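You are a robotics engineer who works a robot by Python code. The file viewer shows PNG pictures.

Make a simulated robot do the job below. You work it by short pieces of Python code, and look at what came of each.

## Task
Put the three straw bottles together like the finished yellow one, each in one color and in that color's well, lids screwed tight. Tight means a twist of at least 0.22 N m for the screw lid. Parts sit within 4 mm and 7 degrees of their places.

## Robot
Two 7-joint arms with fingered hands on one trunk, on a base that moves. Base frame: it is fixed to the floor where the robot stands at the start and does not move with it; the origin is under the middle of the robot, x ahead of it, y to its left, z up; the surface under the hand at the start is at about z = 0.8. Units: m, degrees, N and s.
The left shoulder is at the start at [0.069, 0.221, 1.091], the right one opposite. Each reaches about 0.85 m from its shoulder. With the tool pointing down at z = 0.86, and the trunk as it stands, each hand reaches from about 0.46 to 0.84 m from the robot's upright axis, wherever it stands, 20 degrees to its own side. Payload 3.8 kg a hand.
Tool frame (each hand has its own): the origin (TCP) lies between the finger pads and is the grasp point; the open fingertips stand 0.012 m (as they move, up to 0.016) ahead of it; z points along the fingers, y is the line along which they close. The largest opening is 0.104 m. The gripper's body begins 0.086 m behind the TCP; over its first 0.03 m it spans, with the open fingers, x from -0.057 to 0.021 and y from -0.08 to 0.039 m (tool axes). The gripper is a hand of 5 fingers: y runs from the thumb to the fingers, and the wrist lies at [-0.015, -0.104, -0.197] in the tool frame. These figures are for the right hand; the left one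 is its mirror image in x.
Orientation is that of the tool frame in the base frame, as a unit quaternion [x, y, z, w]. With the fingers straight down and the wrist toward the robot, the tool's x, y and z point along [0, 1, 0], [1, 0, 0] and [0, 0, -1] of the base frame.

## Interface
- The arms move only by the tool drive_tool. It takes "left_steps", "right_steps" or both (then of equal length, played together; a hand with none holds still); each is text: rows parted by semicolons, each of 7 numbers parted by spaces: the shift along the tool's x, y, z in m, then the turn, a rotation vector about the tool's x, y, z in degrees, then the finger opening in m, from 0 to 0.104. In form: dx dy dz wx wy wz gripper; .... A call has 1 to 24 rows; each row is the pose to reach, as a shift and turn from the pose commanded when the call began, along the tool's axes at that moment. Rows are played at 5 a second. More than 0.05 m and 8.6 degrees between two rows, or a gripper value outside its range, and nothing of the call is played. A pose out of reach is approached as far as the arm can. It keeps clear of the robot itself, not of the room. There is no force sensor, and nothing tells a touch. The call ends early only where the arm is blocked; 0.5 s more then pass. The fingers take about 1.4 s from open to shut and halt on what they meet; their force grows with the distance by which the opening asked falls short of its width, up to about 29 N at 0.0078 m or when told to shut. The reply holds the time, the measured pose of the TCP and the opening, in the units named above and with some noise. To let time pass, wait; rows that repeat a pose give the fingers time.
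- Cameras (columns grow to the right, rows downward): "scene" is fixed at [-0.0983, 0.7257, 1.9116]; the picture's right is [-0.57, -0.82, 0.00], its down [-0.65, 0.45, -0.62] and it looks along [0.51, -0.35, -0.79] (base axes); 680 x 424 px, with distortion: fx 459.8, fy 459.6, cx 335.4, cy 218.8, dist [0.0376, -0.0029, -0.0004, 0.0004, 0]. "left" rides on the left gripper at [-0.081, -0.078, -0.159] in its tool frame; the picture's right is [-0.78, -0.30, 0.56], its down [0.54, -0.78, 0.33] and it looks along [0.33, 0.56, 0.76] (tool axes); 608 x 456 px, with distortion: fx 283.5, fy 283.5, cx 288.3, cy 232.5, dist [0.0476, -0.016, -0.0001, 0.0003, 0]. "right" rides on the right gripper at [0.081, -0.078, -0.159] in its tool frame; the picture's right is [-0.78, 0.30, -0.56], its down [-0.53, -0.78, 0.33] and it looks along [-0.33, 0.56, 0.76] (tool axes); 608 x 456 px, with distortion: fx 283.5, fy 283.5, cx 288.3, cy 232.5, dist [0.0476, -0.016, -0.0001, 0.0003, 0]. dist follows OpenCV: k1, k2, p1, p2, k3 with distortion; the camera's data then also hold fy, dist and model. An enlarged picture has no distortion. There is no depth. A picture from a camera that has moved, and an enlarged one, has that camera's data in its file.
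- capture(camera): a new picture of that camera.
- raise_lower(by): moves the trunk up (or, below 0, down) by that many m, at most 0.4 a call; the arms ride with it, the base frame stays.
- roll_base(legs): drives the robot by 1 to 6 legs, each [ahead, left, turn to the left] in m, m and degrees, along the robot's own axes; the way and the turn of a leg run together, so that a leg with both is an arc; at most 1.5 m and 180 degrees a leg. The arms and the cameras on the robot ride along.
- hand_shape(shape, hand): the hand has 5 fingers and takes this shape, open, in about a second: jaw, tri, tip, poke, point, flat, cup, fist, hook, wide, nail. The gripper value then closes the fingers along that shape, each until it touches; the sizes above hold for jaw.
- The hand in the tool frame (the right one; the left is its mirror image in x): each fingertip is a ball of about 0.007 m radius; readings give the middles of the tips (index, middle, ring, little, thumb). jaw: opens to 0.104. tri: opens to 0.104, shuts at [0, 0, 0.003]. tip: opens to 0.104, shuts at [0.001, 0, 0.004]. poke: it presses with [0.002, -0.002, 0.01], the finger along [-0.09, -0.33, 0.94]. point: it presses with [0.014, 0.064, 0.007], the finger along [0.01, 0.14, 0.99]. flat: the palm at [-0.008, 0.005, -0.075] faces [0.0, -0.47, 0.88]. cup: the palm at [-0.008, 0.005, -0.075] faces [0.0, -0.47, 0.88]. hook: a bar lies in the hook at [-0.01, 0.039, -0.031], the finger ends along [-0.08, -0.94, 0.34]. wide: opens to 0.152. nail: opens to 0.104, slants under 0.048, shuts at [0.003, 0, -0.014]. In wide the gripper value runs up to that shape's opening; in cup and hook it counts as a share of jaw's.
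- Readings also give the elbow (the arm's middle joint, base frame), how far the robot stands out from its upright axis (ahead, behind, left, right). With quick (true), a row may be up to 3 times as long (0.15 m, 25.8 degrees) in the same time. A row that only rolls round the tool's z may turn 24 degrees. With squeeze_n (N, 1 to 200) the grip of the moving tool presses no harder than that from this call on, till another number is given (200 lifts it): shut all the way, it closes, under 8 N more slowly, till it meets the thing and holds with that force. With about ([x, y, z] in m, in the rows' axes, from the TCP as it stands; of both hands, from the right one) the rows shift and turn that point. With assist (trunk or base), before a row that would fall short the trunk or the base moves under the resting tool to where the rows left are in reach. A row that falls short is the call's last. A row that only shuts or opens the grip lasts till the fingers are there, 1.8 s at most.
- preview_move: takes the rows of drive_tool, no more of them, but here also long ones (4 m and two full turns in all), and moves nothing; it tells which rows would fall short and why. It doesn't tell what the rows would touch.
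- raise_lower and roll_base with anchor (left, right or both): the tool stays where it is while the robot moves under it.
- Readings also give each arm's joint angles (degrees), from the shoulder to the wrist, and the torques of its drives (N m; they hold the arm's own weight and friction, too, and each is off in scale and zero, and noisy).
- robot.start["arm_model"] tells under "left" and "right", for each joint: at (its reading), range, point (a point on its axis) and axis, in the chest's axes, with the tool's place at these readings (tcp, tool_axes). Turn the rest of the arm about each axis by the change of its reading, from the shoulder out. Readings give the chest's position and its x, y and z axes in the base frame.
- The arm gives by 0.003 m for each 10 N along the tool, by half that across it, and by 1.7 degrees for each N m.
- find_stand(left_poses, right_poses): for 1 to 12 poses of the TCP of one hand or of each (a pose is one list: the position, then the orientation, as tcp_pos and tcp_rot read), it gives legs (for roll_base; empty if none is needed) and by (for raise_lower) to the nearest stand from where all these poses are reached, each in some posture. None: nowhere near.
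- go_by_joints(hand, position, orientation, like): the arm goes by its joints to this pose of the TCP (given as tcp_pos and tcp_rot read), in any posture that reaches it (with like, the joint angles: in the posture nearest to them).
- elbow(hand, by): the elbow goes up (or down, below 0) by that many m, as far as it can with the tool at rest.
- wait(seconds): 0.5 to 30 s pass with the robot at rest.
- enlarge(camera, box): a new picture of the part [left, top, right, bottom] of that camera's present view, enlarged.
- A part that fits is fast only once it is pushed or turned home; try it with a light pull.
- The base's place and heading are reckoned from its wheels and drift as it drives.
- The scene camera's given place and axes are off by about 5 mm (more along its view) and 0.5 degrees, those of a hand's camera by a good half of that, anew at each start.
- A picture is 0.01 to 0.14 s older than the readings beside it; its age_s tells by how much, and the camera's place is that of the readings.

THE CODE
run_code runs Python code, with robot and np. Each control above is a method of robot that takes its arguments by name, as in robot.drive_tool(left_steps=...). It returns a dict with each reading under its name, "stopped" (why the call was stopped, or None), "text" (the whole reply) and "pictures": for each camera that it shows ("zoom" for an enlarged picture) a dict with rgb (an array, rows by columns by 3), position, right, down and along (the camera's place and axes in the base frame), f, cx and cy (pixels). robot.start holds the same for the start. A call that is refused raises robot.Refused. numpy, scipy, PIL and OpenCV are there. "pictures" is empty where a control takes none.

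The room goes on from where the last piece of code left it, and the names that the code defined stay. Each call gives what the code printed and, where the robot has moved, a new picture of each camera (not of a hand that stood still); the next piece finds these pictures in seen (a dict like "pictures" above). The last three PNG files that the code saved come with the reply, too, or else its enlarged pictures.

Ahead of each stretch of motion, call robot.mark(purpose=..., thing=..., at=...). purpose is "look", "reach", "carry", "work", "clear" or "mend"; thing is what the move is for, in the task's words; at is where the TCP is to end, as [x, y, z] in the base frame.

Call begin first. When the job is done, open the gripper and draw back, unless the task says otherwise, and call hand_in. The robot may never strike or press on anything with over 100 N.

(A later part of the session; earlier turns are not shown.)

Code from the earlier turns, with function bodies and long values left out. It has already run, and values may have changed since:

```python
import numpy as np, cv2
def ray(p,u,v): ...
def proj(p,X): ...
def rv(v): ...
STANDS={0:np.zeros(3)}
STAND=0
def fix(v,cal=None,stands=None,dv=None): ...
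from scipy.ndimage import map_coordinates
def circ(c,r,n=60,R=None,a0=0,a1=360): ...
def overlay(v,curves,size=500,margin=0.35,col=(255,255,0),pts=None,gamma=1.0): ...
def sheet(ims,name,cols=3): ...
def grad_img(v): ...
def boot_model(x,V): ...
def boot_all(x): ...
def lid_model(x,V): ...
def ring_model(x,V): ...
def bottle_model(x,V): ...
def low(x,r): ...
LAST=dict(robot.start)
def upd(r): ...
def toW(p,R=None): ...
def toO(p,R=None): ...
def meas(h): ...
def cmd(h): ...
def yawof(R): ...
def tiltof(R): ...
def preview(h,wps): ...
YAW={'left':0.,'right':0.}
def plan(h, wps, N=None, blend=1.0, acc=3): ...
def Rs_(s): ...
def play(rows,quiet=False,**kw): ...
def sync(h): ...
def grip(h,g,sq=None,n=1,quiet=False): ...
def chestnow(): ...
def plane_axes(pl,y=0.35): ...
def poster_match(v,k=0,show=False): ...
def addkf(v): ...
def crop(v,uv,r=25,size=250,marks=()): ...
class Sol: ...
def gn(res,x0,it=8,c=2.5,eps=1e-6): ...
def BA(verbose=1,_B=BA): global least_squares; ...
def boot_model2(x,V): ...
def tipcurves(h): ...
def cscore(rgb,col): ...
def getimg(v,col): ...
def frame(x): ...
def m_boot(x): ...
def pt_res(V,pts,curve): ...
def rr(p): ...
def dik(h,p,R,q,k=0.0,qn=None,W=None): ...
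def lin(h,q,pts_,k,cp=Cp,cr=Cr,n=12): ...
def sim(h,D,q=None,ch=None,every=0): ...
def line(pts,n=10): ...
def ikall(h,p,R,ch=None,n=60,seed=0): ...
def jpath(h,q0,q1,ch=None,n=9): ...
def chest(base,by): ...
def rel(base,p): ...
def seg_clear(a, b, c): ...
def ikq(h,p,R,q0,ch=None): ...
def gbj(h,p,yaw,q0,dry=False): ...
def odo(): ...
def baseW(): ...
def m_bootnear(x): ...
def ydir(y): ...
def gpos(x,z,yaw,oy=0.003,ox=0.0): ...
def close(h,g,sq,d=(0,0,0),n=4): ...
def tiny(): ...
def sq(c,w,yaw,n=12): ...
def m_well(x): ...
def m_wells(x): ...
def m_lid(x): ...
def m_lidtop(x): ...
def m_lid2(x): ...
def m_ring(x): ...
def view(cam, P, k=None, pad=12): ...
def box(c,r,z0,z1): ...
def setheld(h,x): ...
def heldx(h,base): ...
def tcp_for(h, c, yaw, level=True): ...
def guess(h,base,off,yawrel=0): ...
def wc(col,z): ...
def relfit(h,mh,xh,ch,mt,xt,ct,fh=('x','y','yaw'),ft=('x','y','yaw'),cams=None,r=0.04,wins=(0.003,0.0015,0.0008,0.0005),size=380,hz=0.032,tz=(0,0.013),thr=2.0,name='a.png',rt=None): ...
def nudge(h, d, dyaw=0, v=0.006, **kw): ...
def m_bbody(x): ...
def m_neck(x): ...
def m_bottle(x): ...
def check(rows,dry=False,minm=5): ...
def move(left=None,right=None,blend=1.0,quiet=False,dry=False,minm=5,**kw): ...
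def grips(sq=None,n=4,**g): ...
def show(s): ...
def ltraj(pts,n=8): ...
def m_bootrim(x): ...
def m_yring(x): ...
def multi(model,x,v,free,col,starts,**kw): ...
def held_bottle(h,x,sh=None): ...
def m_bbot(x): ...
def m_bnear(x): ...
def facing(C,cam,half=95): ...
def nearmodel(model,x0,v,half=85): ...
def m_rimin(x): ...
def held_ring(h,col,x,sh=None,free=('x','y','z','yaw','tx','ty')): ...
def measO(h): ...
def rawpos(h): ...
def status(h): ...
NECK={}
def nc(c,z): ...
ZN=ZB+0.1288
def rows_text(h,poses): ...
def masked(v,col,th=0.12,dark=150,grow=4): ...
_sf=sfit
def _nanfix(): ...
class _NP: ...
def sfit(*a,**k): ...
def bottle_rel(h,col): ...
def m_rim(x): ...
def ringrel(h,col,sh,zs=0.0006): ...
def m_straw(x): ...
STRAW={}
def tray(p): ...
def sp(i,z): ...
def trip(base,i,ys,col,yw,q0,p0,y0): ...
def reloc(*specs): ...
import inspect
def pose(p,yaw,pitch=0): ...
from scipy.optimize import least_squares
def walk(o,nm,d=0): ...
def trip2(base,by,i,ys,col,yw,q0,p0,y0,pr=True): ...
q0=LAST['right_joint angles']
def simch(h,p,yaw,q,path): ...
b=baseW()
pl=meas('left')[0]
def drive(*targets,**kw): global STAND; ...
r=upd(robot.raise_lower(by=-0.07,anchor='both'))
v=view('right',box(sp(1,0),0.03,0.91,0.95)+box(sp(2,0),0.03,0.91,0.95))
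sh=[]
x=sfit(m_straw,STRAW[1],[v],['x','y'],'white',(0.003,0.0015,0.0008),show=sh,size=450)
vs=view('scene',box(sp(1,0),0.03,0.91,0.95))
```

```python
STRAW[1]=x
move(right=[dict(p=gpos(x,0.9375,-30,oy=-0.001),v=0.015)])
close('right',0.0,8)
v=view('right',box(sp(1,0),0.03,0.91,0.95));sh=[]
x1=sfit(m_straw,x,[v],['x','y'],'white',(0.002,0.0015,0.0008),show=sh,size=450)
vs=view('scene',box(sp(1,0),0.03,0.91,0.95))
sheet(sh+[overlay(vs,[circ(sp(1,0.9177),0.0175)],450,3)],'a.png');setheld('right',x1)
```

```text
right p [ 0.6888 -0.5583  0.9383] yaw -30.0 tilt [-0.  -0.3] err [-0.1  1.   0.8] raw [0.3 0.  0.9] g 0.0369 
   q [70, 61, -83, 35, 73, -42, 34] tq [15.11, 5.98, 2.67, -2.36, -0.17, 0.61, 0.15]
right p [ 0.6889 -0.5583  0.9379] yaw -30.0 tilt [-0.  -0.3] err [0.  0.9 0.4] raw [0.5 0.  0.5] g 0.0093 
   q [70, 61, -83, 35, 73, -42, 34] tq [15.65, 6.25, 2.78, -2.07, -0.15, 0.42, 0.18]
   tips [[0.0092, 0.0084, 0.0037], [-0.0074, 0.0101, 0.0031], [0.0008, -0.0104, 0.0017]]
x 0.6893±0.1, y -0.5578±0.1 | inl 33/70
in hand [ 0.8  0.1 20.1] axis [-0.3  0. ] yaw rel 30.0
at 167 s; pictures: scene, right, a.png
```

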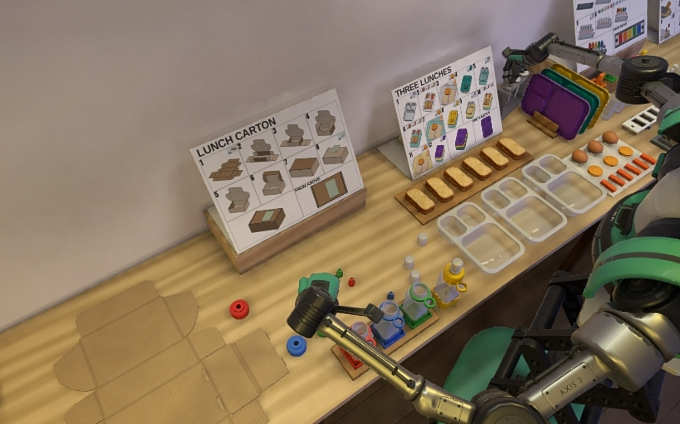

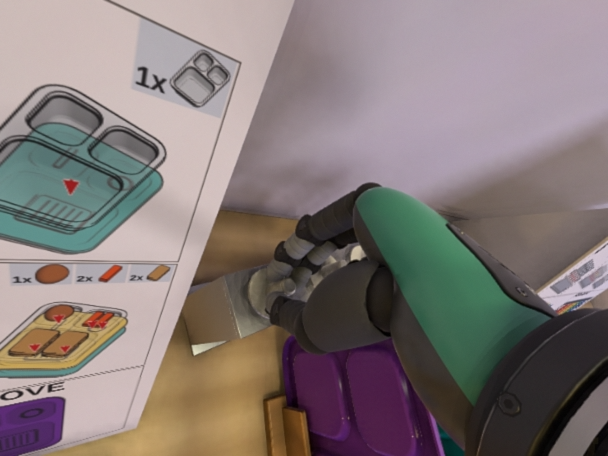

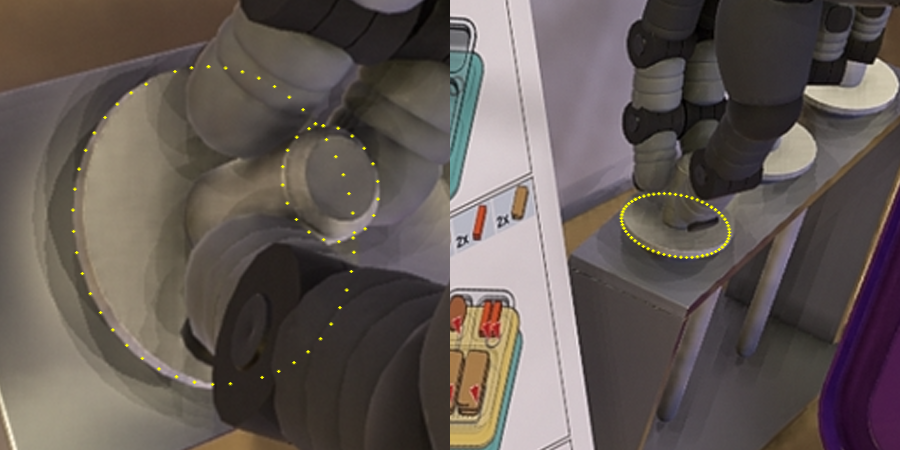

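```python
robot.mark(purpose='carry',thing='first straw to the blue bottle',at=[0.247,0.332,0.964])
move(right=[dict(d=[0,0,0.02],v=0.01),dict(d=[0,0,0.115],v=0.025)])
xh=heldx('right',x1);c=[xh['x'],xh['y']]
v=view('right',box(c,0.03,xh['z']-0.12,xh['z']+0.03));vs=view('scene',box(c,0.03,xh['z']-0.14,xh['z']+0.03))
def m_full(x):
    c,R=frame(x);return [circ(c,0.0175,48,R),circ(c+R@[0,0,-0.113],0.004,16,R),circ(c+R@[0,0,0.025],0.006,20,R)]
sheet([overlay(v,m_full(xh),600,0.3),overlay(vs,m_full(xh),600,0.3)],'a.png')
```

```text
right p [ 0.6911 -0.5586  1.0716] yaw -30.1 tilt [-0.1 -0.3] err [ 2.3  0.6 -0.9] raw [ 1.6 -0.1 -1. ] g 0.0052 
   q [88, 69, -85, 46, 69, -58, 33] tq [15.04, 1.27, 3.89, -1.74, -0.16, 0.6, 0.13]
at 169 s; pictures: scene, right, a.png
```

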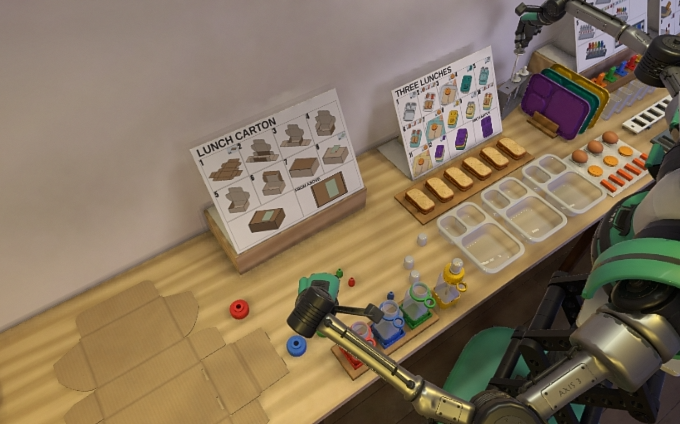

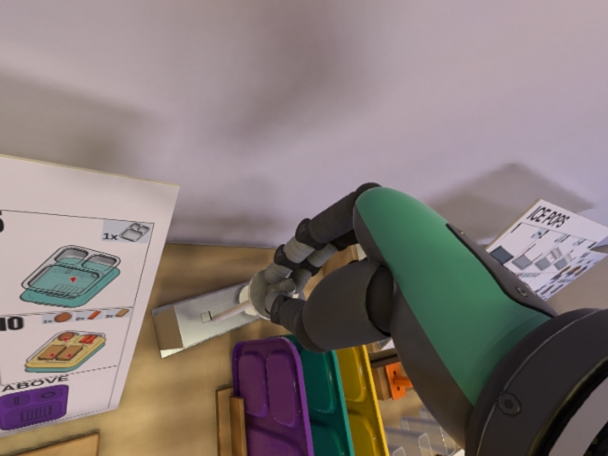

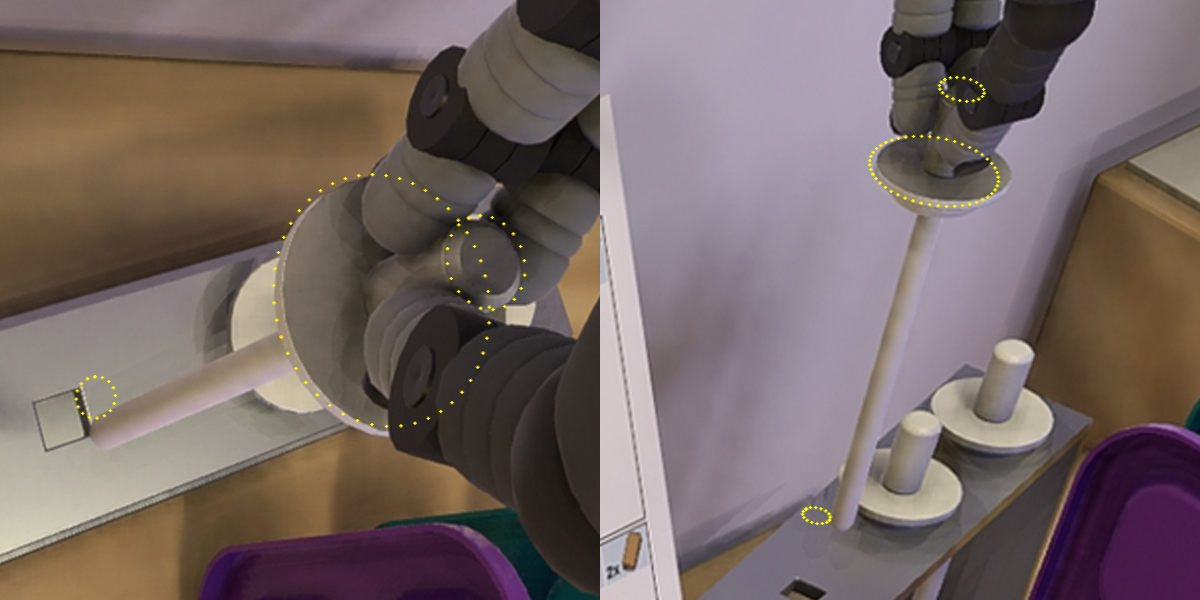

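```python
def m_tube(x):
    c,R=frame(x);return [([circ(c+R@[0,0,z],x['rt'],24,R) for z in np.linspace(-x['L']+0.002,-0.03,8)],1)]
def m_st2(x): return m_straw(x)+m_tube(x)
src=inspect.getsource(_sf);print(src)
```

```text
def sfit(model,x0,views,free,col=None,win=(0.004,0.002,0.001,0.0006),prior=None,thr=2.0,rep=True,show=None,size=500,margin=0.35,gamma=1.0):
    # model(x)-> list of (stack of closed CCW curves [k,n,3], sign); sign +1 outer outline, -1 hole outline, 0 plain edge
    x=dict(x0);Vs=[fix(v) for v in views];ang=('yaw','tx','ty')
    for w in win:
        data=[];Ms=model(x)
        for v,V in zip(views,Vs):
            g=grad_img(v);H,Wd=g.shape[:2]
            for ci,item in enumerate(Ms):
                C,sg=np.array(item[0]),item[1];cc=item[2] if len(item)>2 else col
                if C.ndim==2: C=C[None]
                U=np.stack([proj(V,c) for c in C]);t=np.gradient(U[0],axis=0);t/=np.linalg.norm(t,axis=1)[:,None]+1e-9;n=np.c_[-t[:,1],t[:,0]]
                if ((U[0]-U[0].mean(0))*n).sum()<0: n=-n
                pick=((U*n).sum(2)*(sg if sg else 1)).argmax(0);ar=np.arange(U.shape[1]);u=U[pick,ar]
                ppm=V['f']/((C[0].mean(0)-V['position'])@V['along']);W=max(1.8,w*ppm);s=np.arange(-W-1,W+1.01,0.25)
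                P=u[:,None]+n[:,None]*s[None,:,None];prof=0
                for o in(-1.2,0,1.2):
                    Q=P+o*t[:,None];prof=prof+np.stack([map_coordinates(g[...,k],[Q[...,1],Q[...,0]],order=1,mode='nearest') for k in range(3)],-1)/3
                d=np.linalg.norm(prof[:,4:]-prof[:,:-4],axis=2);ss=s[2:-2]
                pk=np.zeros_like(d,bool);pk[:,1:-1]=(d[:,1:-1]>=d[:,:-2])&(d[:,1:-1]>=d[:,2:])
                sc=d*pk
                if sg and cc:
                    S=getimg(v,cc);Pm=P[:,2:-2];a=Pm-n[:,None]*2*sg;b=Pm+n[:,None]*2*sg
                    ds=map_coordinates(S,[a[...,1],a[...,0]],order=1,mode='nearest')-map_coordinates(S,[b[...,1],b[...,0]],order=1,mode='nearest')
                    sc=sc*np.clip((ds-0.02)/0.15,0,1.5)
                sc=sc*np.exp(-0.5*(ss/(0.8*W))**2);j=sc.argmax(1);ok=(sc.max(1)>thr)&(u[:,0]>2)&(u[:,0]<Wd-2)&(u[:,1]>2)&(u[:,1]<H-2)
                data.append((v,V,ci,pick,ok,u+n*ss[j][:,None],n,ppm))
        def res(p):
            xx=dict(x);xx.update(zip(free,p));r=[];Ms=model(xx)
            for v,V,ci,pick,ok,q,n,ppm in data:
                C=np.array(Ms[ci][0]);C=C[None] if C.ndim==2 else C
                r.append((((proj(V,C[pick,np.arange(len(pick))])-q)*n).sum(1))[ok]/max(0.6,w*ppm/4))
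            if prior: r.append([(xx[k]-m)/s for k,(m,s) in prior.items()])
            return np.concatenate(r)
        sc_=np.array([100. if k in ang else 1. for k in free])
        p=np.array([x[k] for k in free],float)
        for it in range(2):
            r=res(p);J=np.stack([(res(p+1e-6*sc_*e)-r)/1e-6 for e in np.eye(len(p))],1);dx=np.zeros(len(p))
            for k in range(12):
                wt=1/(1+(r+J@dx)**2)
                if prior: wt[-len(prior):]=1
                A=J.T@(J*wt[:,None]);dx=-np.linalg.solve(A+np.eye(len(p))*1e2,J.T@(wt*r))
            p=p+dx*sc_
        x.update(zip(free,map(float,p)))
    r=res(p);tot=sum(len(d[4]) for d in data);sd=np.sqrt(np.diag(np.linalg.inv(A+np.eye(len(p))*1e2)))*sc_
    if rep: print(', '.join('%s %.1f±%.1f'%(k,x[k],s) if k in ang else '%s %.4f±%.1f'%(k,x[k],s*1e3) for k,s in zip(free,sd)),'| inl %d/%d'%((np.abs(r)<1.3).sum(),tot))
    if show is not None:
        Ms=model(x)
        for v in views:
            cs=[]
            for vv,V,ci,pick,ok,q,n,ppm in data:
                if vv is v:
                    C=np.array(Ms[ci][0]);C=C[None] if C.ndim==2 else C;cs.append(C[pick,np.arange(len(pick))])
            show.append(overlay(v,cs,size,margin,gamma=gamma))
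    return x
at 169 s; pictures: none, as the robot has not moved
```

```python
def tubeline(v,x,z0=-0.105,z1=-0.05,rt=0.0033,rng=0.014):
    V=fix(v);c,R=frame(x);zs=np.linspace(z0,z1,40);P=c+zs[:,None]*R[:,2];u=proj(V,P);t=u[-1]-u[0];t/=np.linalg.norm(t);n=np.array([-t[1],t[0]])
    ppm=V['f']/((P-V['position'])@V['along']);s=np.arange(-rng-0.006,rng+0.006,0.0001)
    Q=u[:,None]+n*(s[None,:]*ppm[:,None])[...,None];g=cv2.GaussianBlur(v['rgb'].astype(np.float32),(0,0),0.7)
    prof=np.stack([map_coordinates(g[...,k],[Q[...,1],Q[...,0]],order=1,mode='nearest') for k in range(3)],-1)
    d=np.zeros(prof.shape[:2]);d[:,3:-3]=np.minimum(np.linalg.norm(prof[:,6:]-prof[:,:-6],axis=2),25)
    best=(0,);k=int(round(rt/0.0001));e=np.zeros_like(d);e[:,k:-k]=np.sqrt(d[:,2*k:]*d[:,:-2*k]);f=np.linspace(0,1,40);I=np.where(abs(s)<rng)[0];ar=np.arange(40)
    for a in I[::2]:
        for b in I[::2]:
            sc=e[ar,np.round(a+(b-a)*f).astype(int)].mean()
            if sc>best[0]: best=(sc,a,b)
    qa,qb=Q[0,best[1]],Q[-1,best[2]];o,da=ray(V,*qa);o,db=ray(V,*qb);N=np.cross(da,db);N/=np.linalg.norm(N)
    return o,N,best[0],(qa,qb)
def strawfit(x,views,**k):
    L=[tubeline(v,x,**k) for v in views];print('scores',[round(l[2],1) for l in L])
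    def res(p):
        c,R=frame(dict(x,x=p[0],y=p[1],tx=p[2],ty=p[3]));r=[]
        for o,N,_,_ in L: r+=[(c+z*R[:,2]-o)@N/0.0004 for z in(-0.105,-0.05)]
        g=c+0.016*R[:,2];c0,R0=frame(x);g0=c0+0.016*R0[:,2]
        return np.r_[r,(g-g0)[:2]/0.0007]
    s=least_squares(res,[x['x'],x['y'],x.get('tx',0),x.get('ty',0)],x_scale=[1e-3,1e-3,1,1]);y=dict(x,x=s.x[0],y=s.x[1],tx=s.x[2],ty=s.x[3]);print(s.x.round(4),s.fun.round(1));return y
y=strawfit(xh,[v,vs])
sheet([overlay(v,m_full(y),600,0.3),overlay(vs,m_full(y),600,0.3)],'a.png')
```

```text
scores [np.float64(21.0), np.float64(16.4)]
[ 0.6906 -0.5592 -2.819   2.0465] [-0.2  0.3  0.6 -1.1 -0.5 -0.4]
at 169 s; pictures: a.png
```

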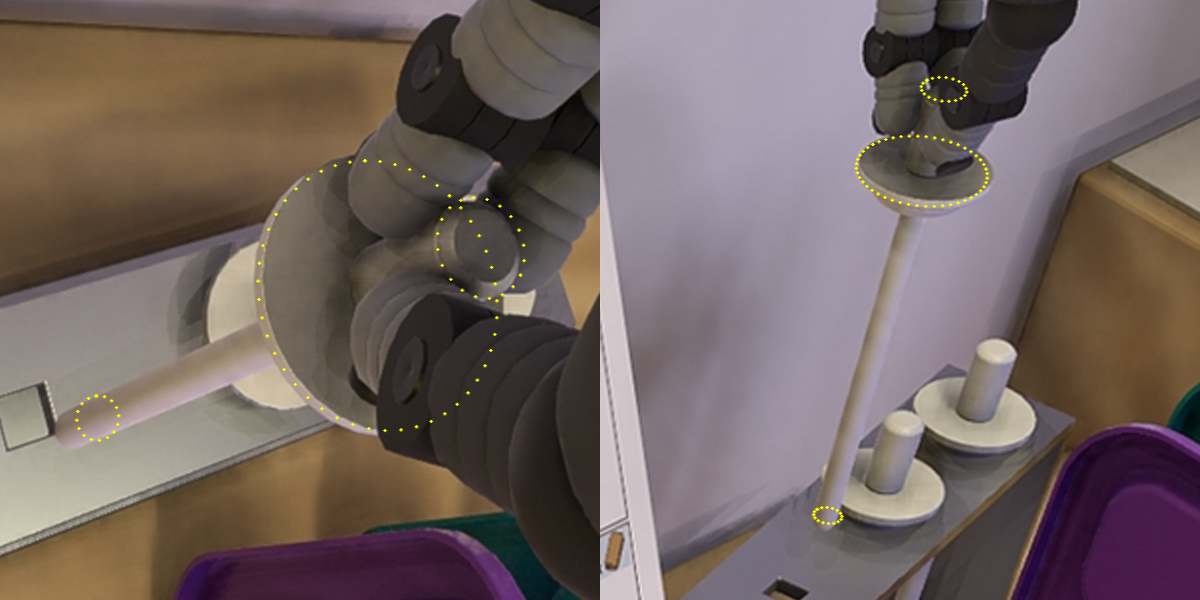

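```python
y=dict(y,tx=1.0,ty=3.3);setheld('right',y)
move(right=[dict(p=[0.62,-0.51,1.08],yaw=-20),dict(p=[0.54,-0.33,1.085],yaw=10),dict(p=[0.44,0.05,1.095],yaw=62),dict(p=nc('blue',1.095)+[0.03,-0.03,0],yaw=85),dict(p=nc('blue',1.093)+[0.001,0.005,0],v=0.02)],blend=1.5)
xh=heldx('right',x1);c=[xh['x'],xh['y']]
v=view('right',box(c,0.03,0.94,xh['z']+0.03));vs=view('scene',box(c,0.03,0.93,xh['z']+0.03));vl=view('left',box(c,0.03,0.93,xh['z']+0.03))
N=[circ(nc('blue',ZN),0.0159)]
sheet([overlay(w,m_full(xh)+N,500,0.2) for w in(v,vs,vl)],'a.png')
```

```text
in hand [-0.6 -0.2 20.1] axis [0.5 3.5] yaw rel 30.0
right p [0.2488 0.3396 1.0942] yaw 84.8 tilt [-0.3 -0.4] err [0.5 2.  1.2] raw [-0.6  1.7  1.6] g 0.0059 
   q [92, -12, -88, 69, 77, -57, 19] tq [17.2, 1.18, 5.69, -0.91, -0.21, 0.63, 0.17]
at 176 s; pictures: scene, right, a.png
```

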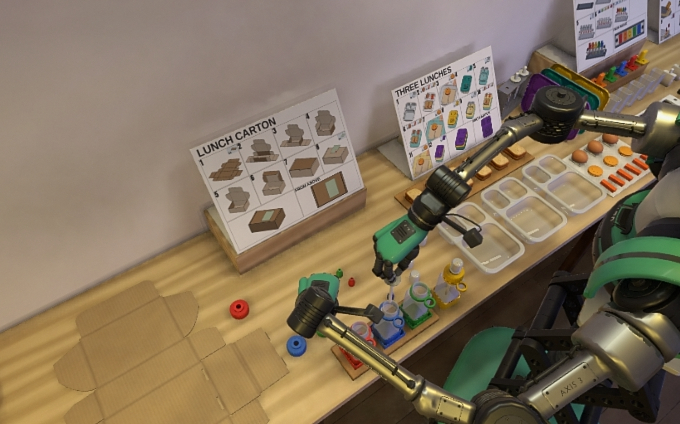

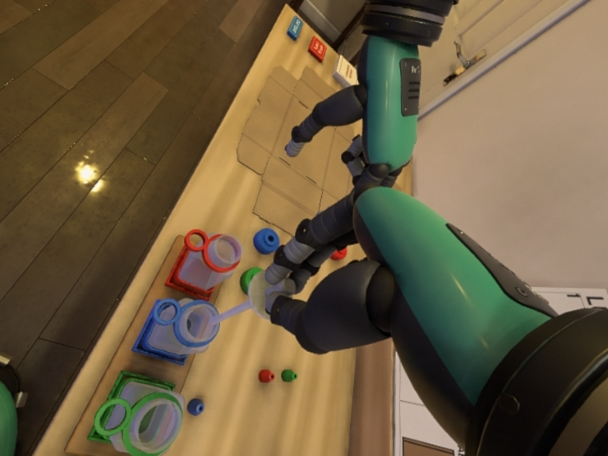

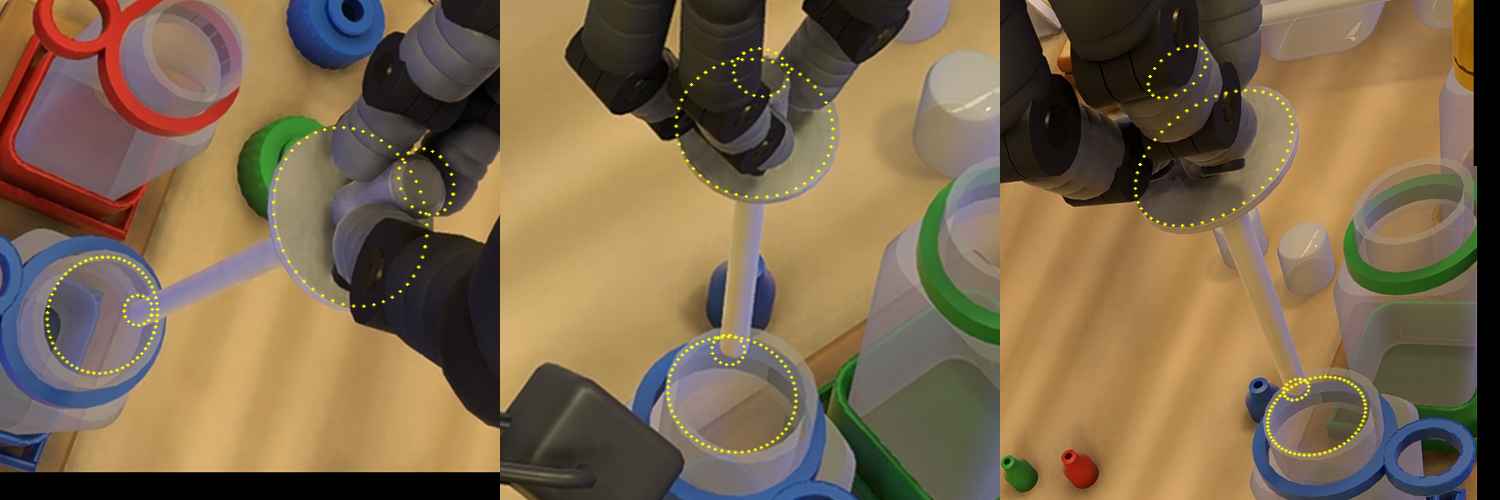

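```python
sh=[]
y=strawfit(xh,[v,vs,vl],z0=-0.10,z1=-0.06)
for w in(v,vs,vl):
    print(w['cam']);sfit(m_straw,y,[masked(w,'green',dark=170,grow=2)],['x','y'],None,(0.002,0.001,0.0006),show=sh,size=330)
y2=sfit(m_straw,y,[masked(w,'green',dark=170,grow=2) for w in(v,vs,vl)],['x','y','z'],None,(0.002,0.001,0.0006))
for w in(v,vs,vl):
    print(w['cam']);sfit(m_neck,NECK['blue'],[w],['x','y'],None,(0.002,0.001,0.0006),show=sh,size=330)
sheet(sh,'a.png',3);print(y2)
```

```text
scores [np.float64(24.1), np.float64(23.5), np.float64(15.8)]
[ 0.2492  0.3388 -3.7006 -0.7659] [ 0.2 -0.1 -0.1 -1.3  0.6  0.3 -0.5 -0.7]
right
x 0.2495±0.1, y 0.3391±0.1 | inl 13/70
scene
x 0.2476±0.1, y 0.3395±0.1 | inl 26/70
left
x 0.2486±0.1, y 0.3399±0.1 | inl 15/70
x 0.2492±0.1, y 0.3387±0.0, z 1.0730±0.1 | inl 43/210
right
x 0.2468±0.0, y 0.3313±0.0 | inl 71/82
scene
x 0.2483±0.1, y 0.3328±0.1 | inl 22/82
left
x 0.2461±0.0, y 0.3316±0.0 | inl 72/82
{'z': 1.0729957498130929, 'rf': 0.0175, 'tf': 0.003, 'H': 0.025, 'rs': 0.006, 'x': 0.24922969080164004, 'y': 0.33869163898376997, 'tx': np.float64(-3.700611917324542), 'ty': np.float64(-0.7659355115301011), 'yaw': np.float64(114.74929202170681)}
at 176 s; pictures: a.png
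```

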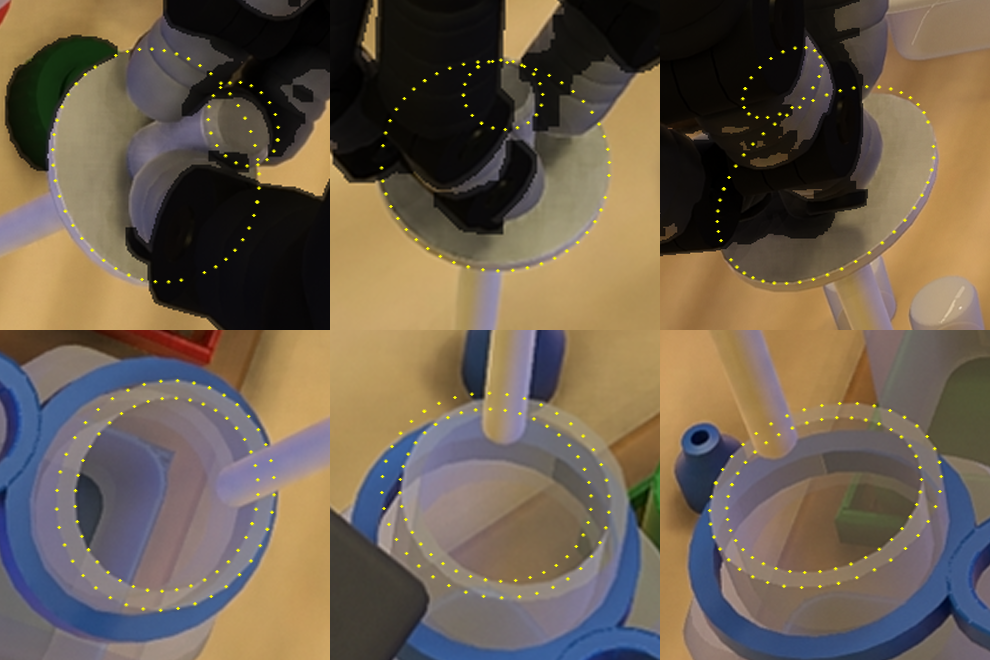

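```python
NECK['blue'].update(x=0.2465,y=0.3315)
setheld('right',y2)
a=tcp_for('right',nc('blue',1.045),85);b=tcp_for('right',nc('blue',0.958),85)
move(right=[dict(a,v=0.014),dict(b,v=0.022)])
def look3(c,z0,z1,r=0.028,cams=('right','left','scene')): return [view(k,box(c,r,z0,z1)) for k in cams]
xh=heldx('right',x1);W=look3([xh['x'],xh['y']],0.925,0.99);sh=[]
M=[masked(w,'blue',th=0.3,dark=170,grow=2) for w in W]
y3=sfit(m_straw,xh,M,['x','y','z','rf'],None,(0.002,0.001,0.0006),show=sh,size=450)
sheet([overlay(w,m_full(y3)[:1]+[circ(nc('blue',ZN),0.0189)],500,0.5) for w in W],'a.png');print(y3)
```

```text
in hand [-0.4 -1.  21.2] axis [0.7 3.9] yaw rel 30.0
right p [0.2452 0.3321 0.9807] yaw 85.2 tilt [-4.   0.7] err [-1.1  1.   1.5] raw [-1.   0.3  0.9] g 0.006 
   q [77, -8, -93, 71, 63, -46, 21] tq [17.09, -1.87, 5.6, 0.42, -0.15, 0.62, 0.19]
x 0.2460±0.1, y 0.3335±0.0, z 0.9583±0.1, rf 0.0173±0.0 | inl 48/210
{'z': 0.9583495912631794, 'rf': 0.017311925342288675, 'tf': 0.003, 'H': 0.025, 'rs': 0.006, 'x': 0.2459824314650471, 'y': 0.3334739188992715, 'tx': np.float64(0.146563481336554), 'ty': np.float64(0.03910700774624087), 'yaw': np.float64(115.24003842450497)}
at 178 s; pictures: scene, right, a.png
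```

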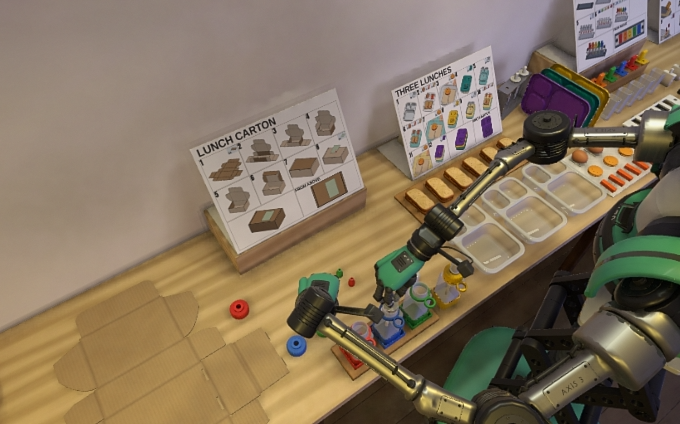

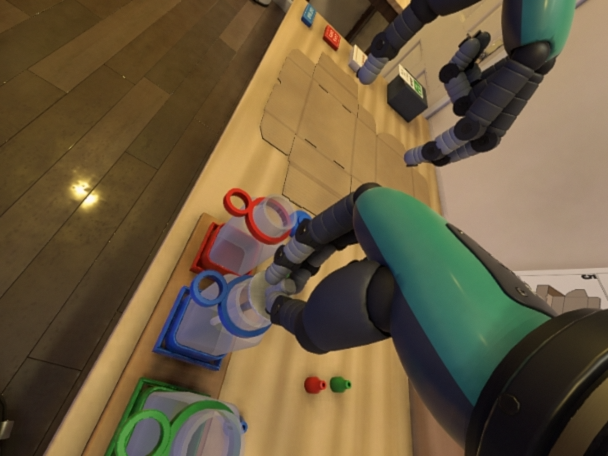

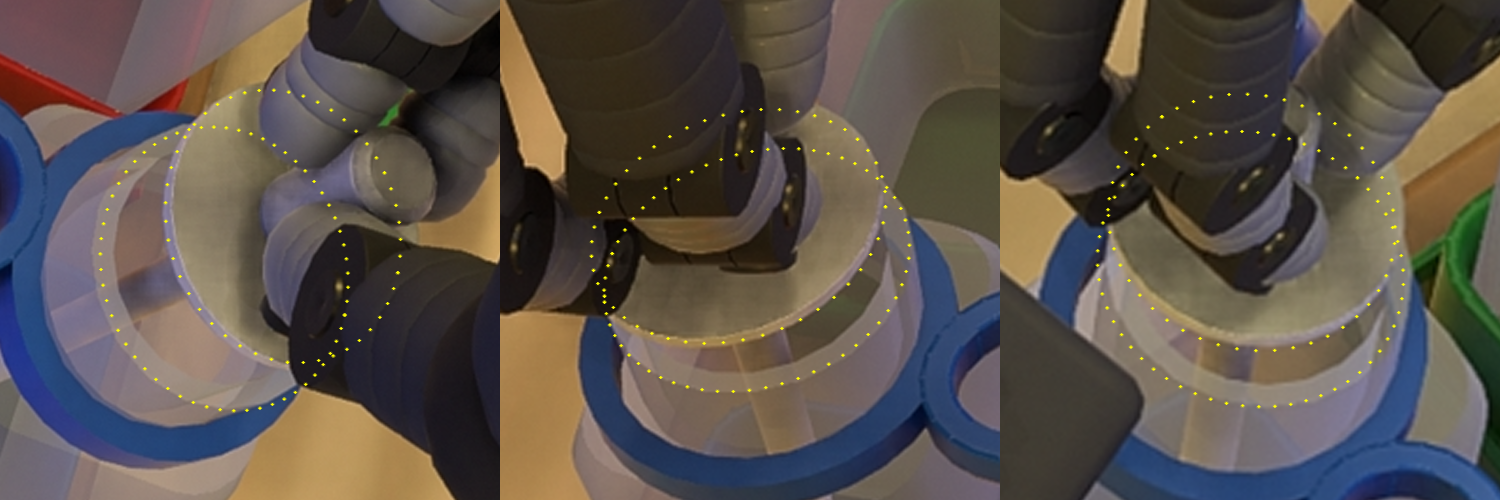

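```python
def m_fl(x):
    c,R=frame(x);return [([circ(c+R@[0,0,z],x['rf'],90,R) for z in(0,x['tf'])],1)]
def joint(out,zp=0.3):
    A=np.vstack([np.c_[np.eye(2),-k] for d,k in out]+[[0,0,zp]]);s=np.linalg.lstsq(A,np.r_[np.concatenate([d for d,k in out]),0],rcond=None)[0];print('joint: shift mm',(s[:2]*1e3).round(2),'held higher by',round(s[2]*1e3,2));return s
def strawrel(xs,col,W,size=400):
    sh=[];out=[]
    for w in W:
        m=masked(w,col,th=0.3,dark=170,grow=2);print(w['cam'])
        a=sfit(nearmodel(m_fl,xs,w,110),xs,[m],['x','y'],None,(0.0012,0.0008,0.0005),size=size)
        b=sfit(nearmodel(m_neck,NECK[col],w,70),NECK[col],[m],['x','y'],None,(0.0012,0.0008,0.0005),size=size)
        d=np.array([b['x']-a['x'],b['y']-a['y']]);V=fix(w);k=(np.array([a['x'],a['y']])-V['position'][:2])/(V['position'][2]-a['z']);print('   ',(d*1e3).round(2),k.round(2));out.append((d,k))
        sh.append(overlay(w,[circ([a['x'],a['y'],a['z']],a['rf']),circ([b['x'],b['y'],ZN],0.0189),circ([b['x'],b['y'],ZN],0.0159)],size,0.3))
    sheet(sh,'a.png');return joint(out)
y3.update(rf=0.018,tf=0.0015,z=0.9588)
s=strawrel(y3,'blue',W,500)
```

```text
right
x 0.2459±0.0, y 0.3332±0.0 | inl 36/55
x 0.2454±0.0, y 0.3314±0.0 | inl 28/32
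    [-0.53 -1.72] [0.5  0.47]
left
x 0.2467±0.0, y 0.3339±0.0 | inl 38/55
x 0.2460±0.1, y 0.3316±0.1 | inl 29/32
    [-0.67 -2.32] [ 0.34 -0.55]
scene
x 0.2464±0.1, y 0.3325±0.1 | inl 35/55
x 0.2459±0.1, y 0.3306±0.1 | inl 29/32
    [-0.49 -1.92] [ 0.36 -0.41]
joint: shift mm [-0.73 -1.92] held higher by -0.41
at 178 s; pictures: a.png
```

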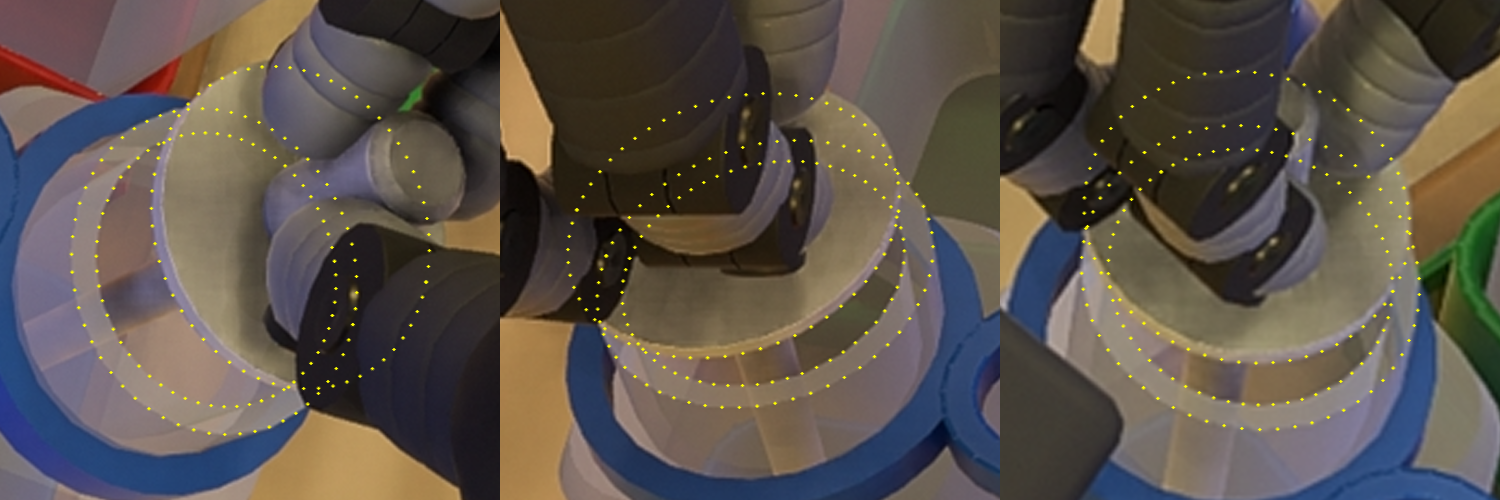

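```python
nudge('right',[s[0],s[1],-0.0152],v=0.004)
xs=dict(y3,x=NECK['blue']['x'],y=NECK['blue']['y'],z=ZN)
W=look3([xs['x'],xs['y']],0.925,0.975)
sheet([overlay(w,[circ(nc('blue',ZN),0.0189)[::4]],500,0.5) for w in W],'a.png')
```

```text
right p [0.2458 0.3296 0.9651] yaw 85.2 tilt [-3.9  0.8] err [0.3 0.5 1.2] raw [0.3 0.5 1. ] g 0.006 
   q [75, -8, -94, 70, 62, -44, 21] tq [16.74, -1.71, 5.61, 1.09, -0.16, 0.72, 0.2]
at 179 s; pictures: scene, right, a.png
```

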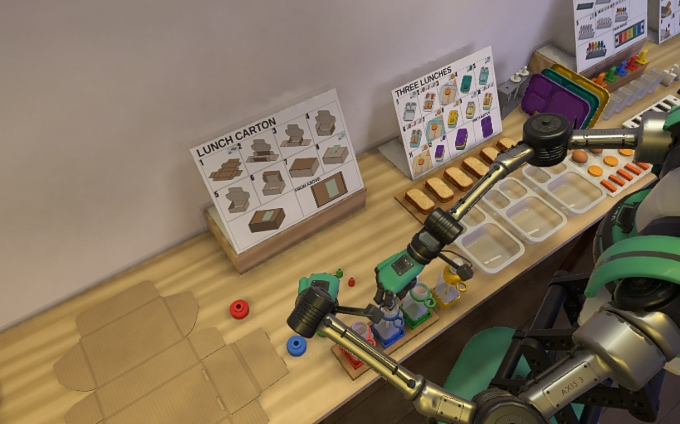

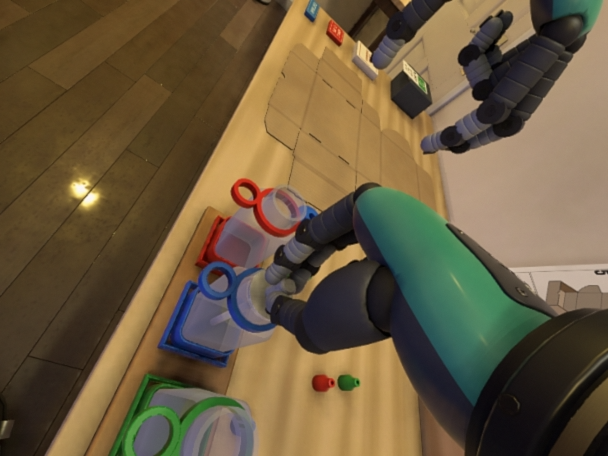

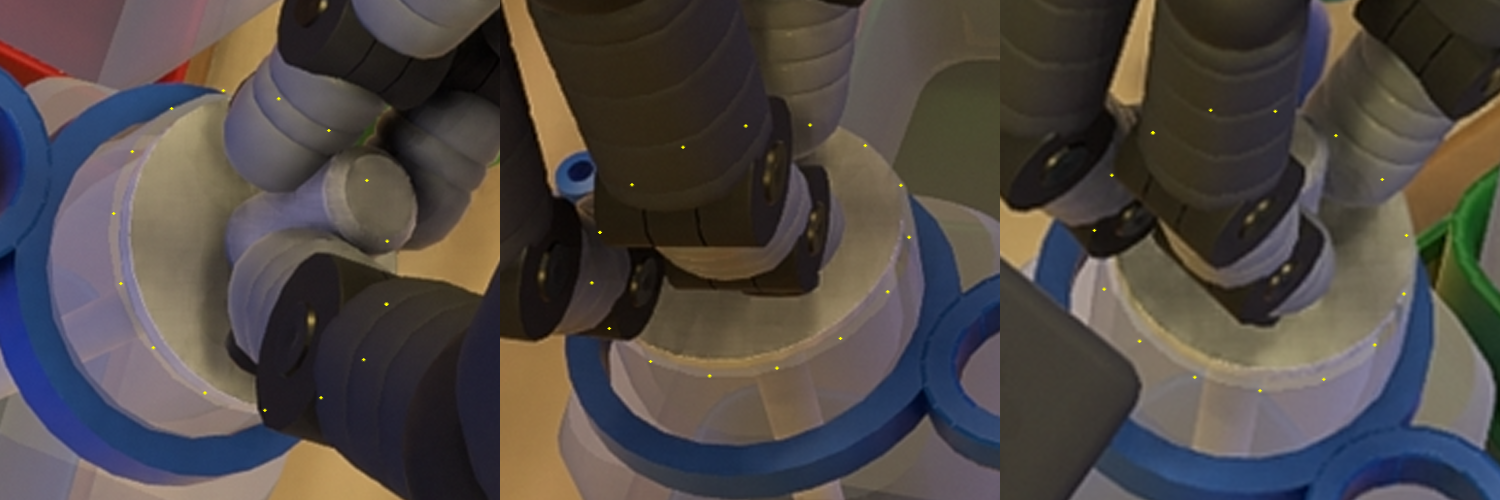

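```python
def flfit(xs,col,W,free=('x','y','z'),size=400):
    M=[masked(w,col,th=0.3,dark=170,grow=2) for w in W]
    top=lambda x:[([circ(frame(x)[0]+frame(x)[1]@[0,0,x['tf']],x['rf'],90,frame(x)[1])],0)]
    sh=[];a=sfit(top,xs,M,list(free),None,(0.001,0.0006,0.0004),show=sh,size=size);return a,sh
a,sh=flfit(xs,'blue',W)
z=[overlay(w,[circ(nc('blue',ZN),0.0189)[[0]],circ(nc('blue',ZN),0.0189)[[30]],circ(nc('blue',ZN),0.0189)[[15]],circ(nc('blue',ZN),0.0189)[[45]]],400,0.1) for w in W]
sheet(sh+z,'a.png')
```

```text
x 0.2466±0.0, y 0.3310±0.0, z 0.9442±0.1 | inl 87/273
at 179 s; pictures: a.png
```

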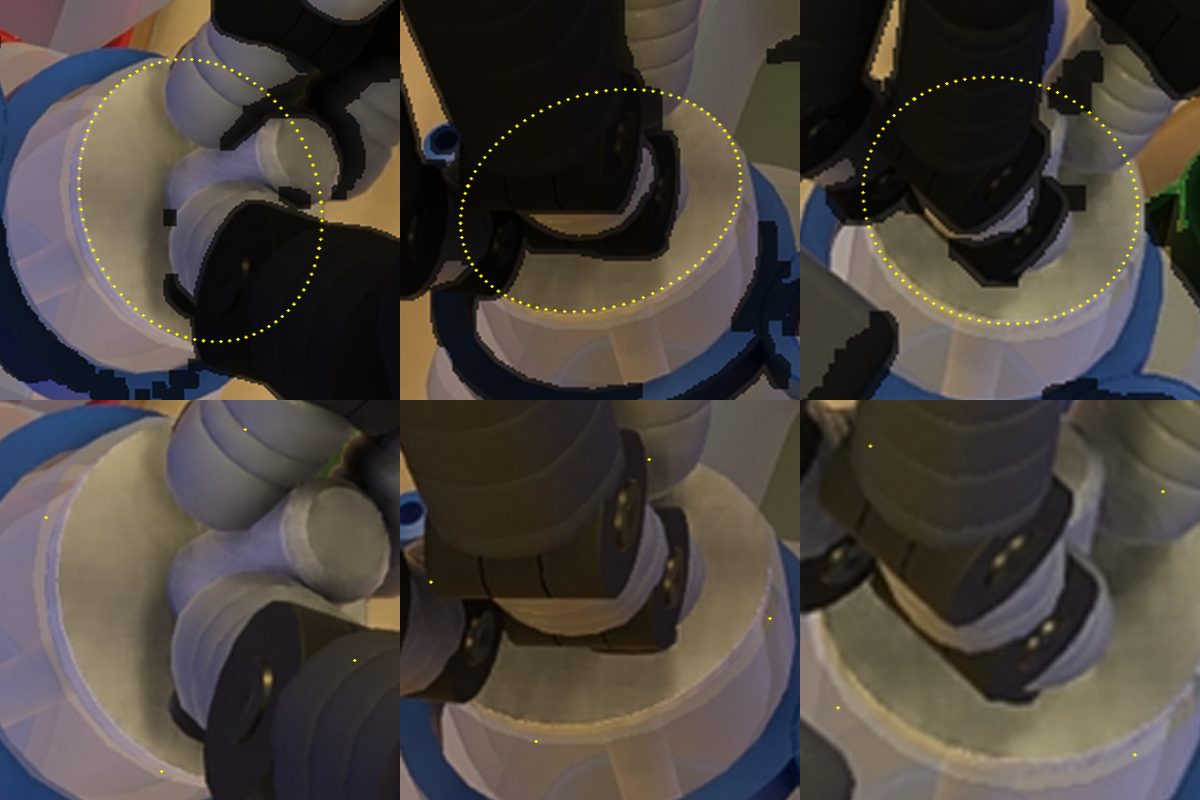

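```python
move(right=[dict(d=[0,0,-0.0015],v=0.001)],quiet=True);status('right')
robot.mark(purpose='clear',thing='first straw',at=[0.26,0.31,1.05])
grips(right=0.034,n=3)
move(right=[dict(d=[0,0,0.03],v=0.015),dict(p=[0.275,0.30,1.05],yaw=78,tilt=(0,0),g=0.036)])
W=look3(nc('blue',0),0.925,0.975)
a,sh=flfit(dict(xs,z=0.944),'blue',W)
z=[overlay(w,[circ(nc('blue',ZN),0.0189)[::15]],400,0.6) for w in W]
sheet(sh+z,'a.png')
```

```text
right p [0.2458 0.3281 0.9647] yaw 85.1 tilt [-3.9  0.8] err [ 0.2 -1.   2.2] raw [-1.3 -0.1  3. ] g 0.0056 
   q [75, -8, -94, 71, 62, -44, 22] tq [16.06, -1.67, 4.95, 0.66, -0.01, 0.3, 0.15]
right p [0.2452 0.3303 0.9633] yaw 85.1 tilt [-3.9  0.7] err [-0.4  1.2  0.8] raw [-0.3 -0.4  0.5] g 0.0349 
   q [75, -8, -94, 70, 62, -44, 22] tq [17.08, -2.13, 5.78, 0.8, -0.08, 0.58, 0.14]
right p [0.2757 0.3008 1.05  ] yaw 78.2 tilt [-0.   0.1] err [ 0.7  0.8 -0. ] raw [-0.3  1.5 -0.5] g 0.0367 
   q [85, -3, -88, 78, 66, -57, 28] tq [17.95, -1.0, 6.09, -0.64, -0.14, 0.43, 0.2]
x 0.2459±0.0, y 0.3301±0.0, z 0.9439±0.1 | inl 122/273
at 184 s; pictures: scene, right, a.png
```

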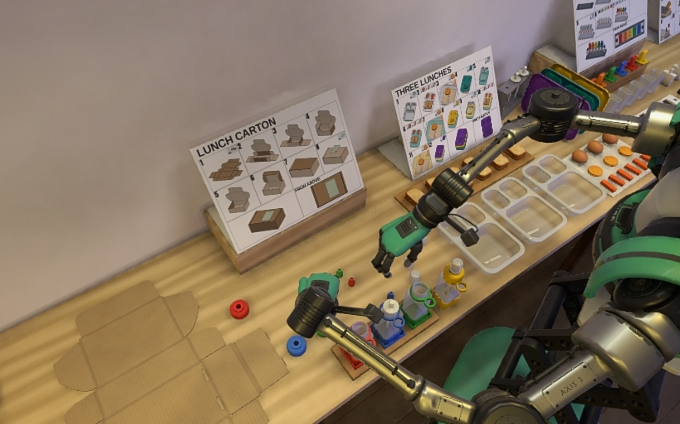

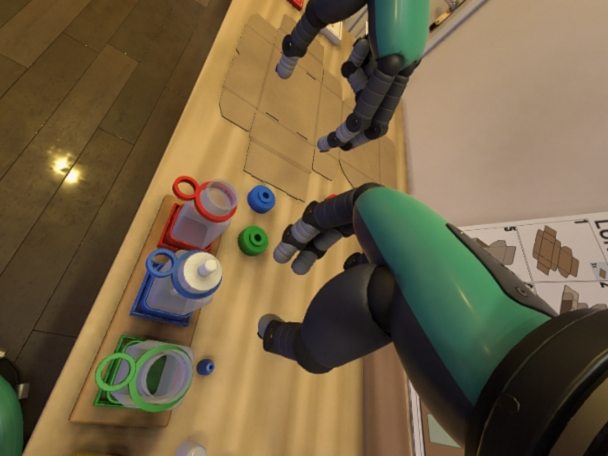

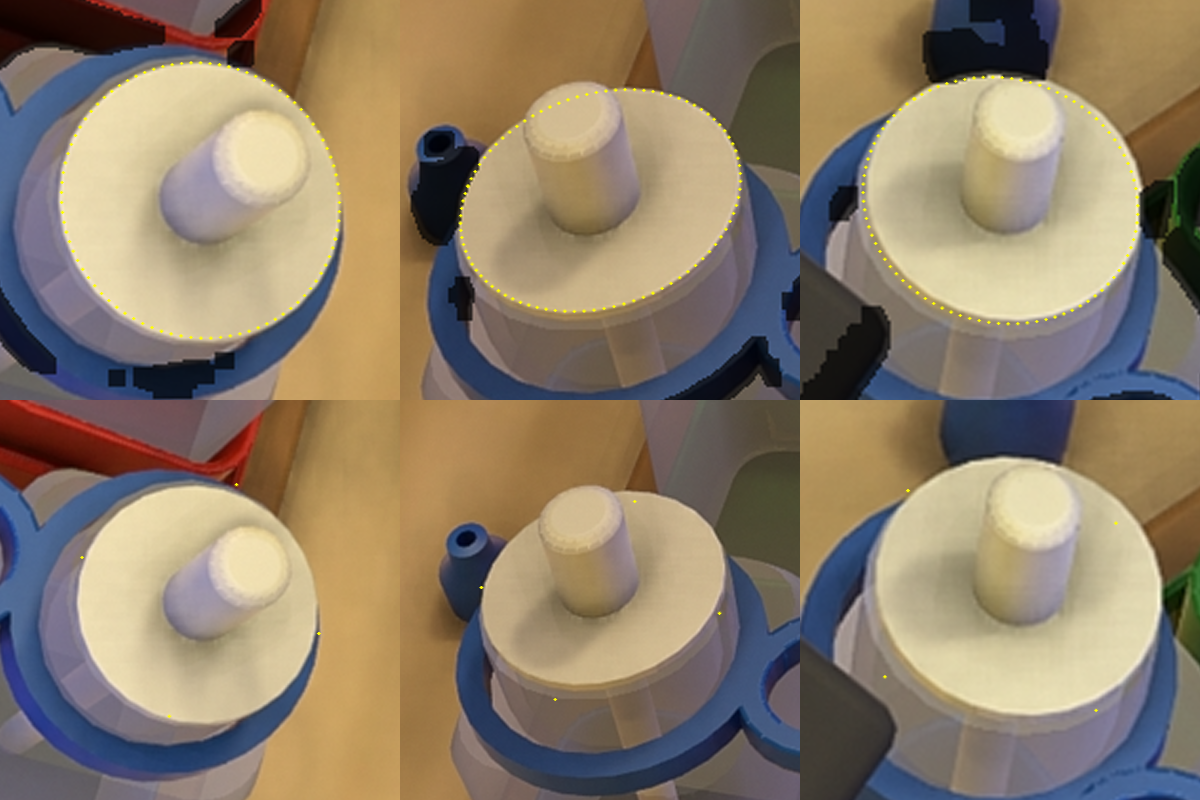

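```python
NECK['blue'].update(x=a['x'],y=a['y'])
robot.mark(purpose='reach',thing='second straw',at=[0.702,-0.615,0.9375])
drive((-0.042,-0.157,20.0))
reloc(('left',[0,0,300,240]),('right',[400,200,608,456]))
move(right=[dict(p=[0.44,0.0,1.06],yaw=55),dict(p=[0.56,-0.42,1.06],yaw=-5),dict(p=sp(2,1.025)+[-0.02,0.012,0],yaw=-30,g=0.036),dict(p=sp(2,0.975),v=0.025)],blend=1.5)
ST1=dict(z=0.9187,rf=0.018,tf=0.002,H=0.024,rs=0.0058)
def seestraw(i):
    v=view('right',box(sp(i,0),0.03,0.91,0.95));sh=[]
    x=sfit(m_straw,STRAW[i],[v],['x','y'],'white',(0.003,0.0015,0.0008),show=sh,size=450)
    vs=view('scene',box(sp(i,0),0.05,0.91,0.99))
    sheet(sh+[overlay(vs,[circ([x['x'],x['y'],0.9197],0.018)],450,4)],'a.png');return x
x=seestraw(2)
```

```text
[[-0.0267, -0.0747, -0.05]] None base [-0.0394 -0.1542 19.9471] [] 185.6
left [122, 0]
right [44, 0]
stand [0.0003 0.0027] -0.14 base [-0.0387 -0.1528 20.0585] rms 0.33
right p [ 0.7037 -0.6113  0.9746] yaw -29.9 tilt [-0.2  0.2] err [ 1.3  3.9 -0.4] raw [ 0.6  3.3 -0.2] g 0.0366 
   q [74, 62, -82, 40, 68, -47, 38] tq [15.61, 5.53, 2.94, -1.08, -0.28, 0.53, 0.16]
x 0.7052±0.1, y -0.6124±0.1 | inl 34/70
at 192 s; pictures: scene, right, left, a.png
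```

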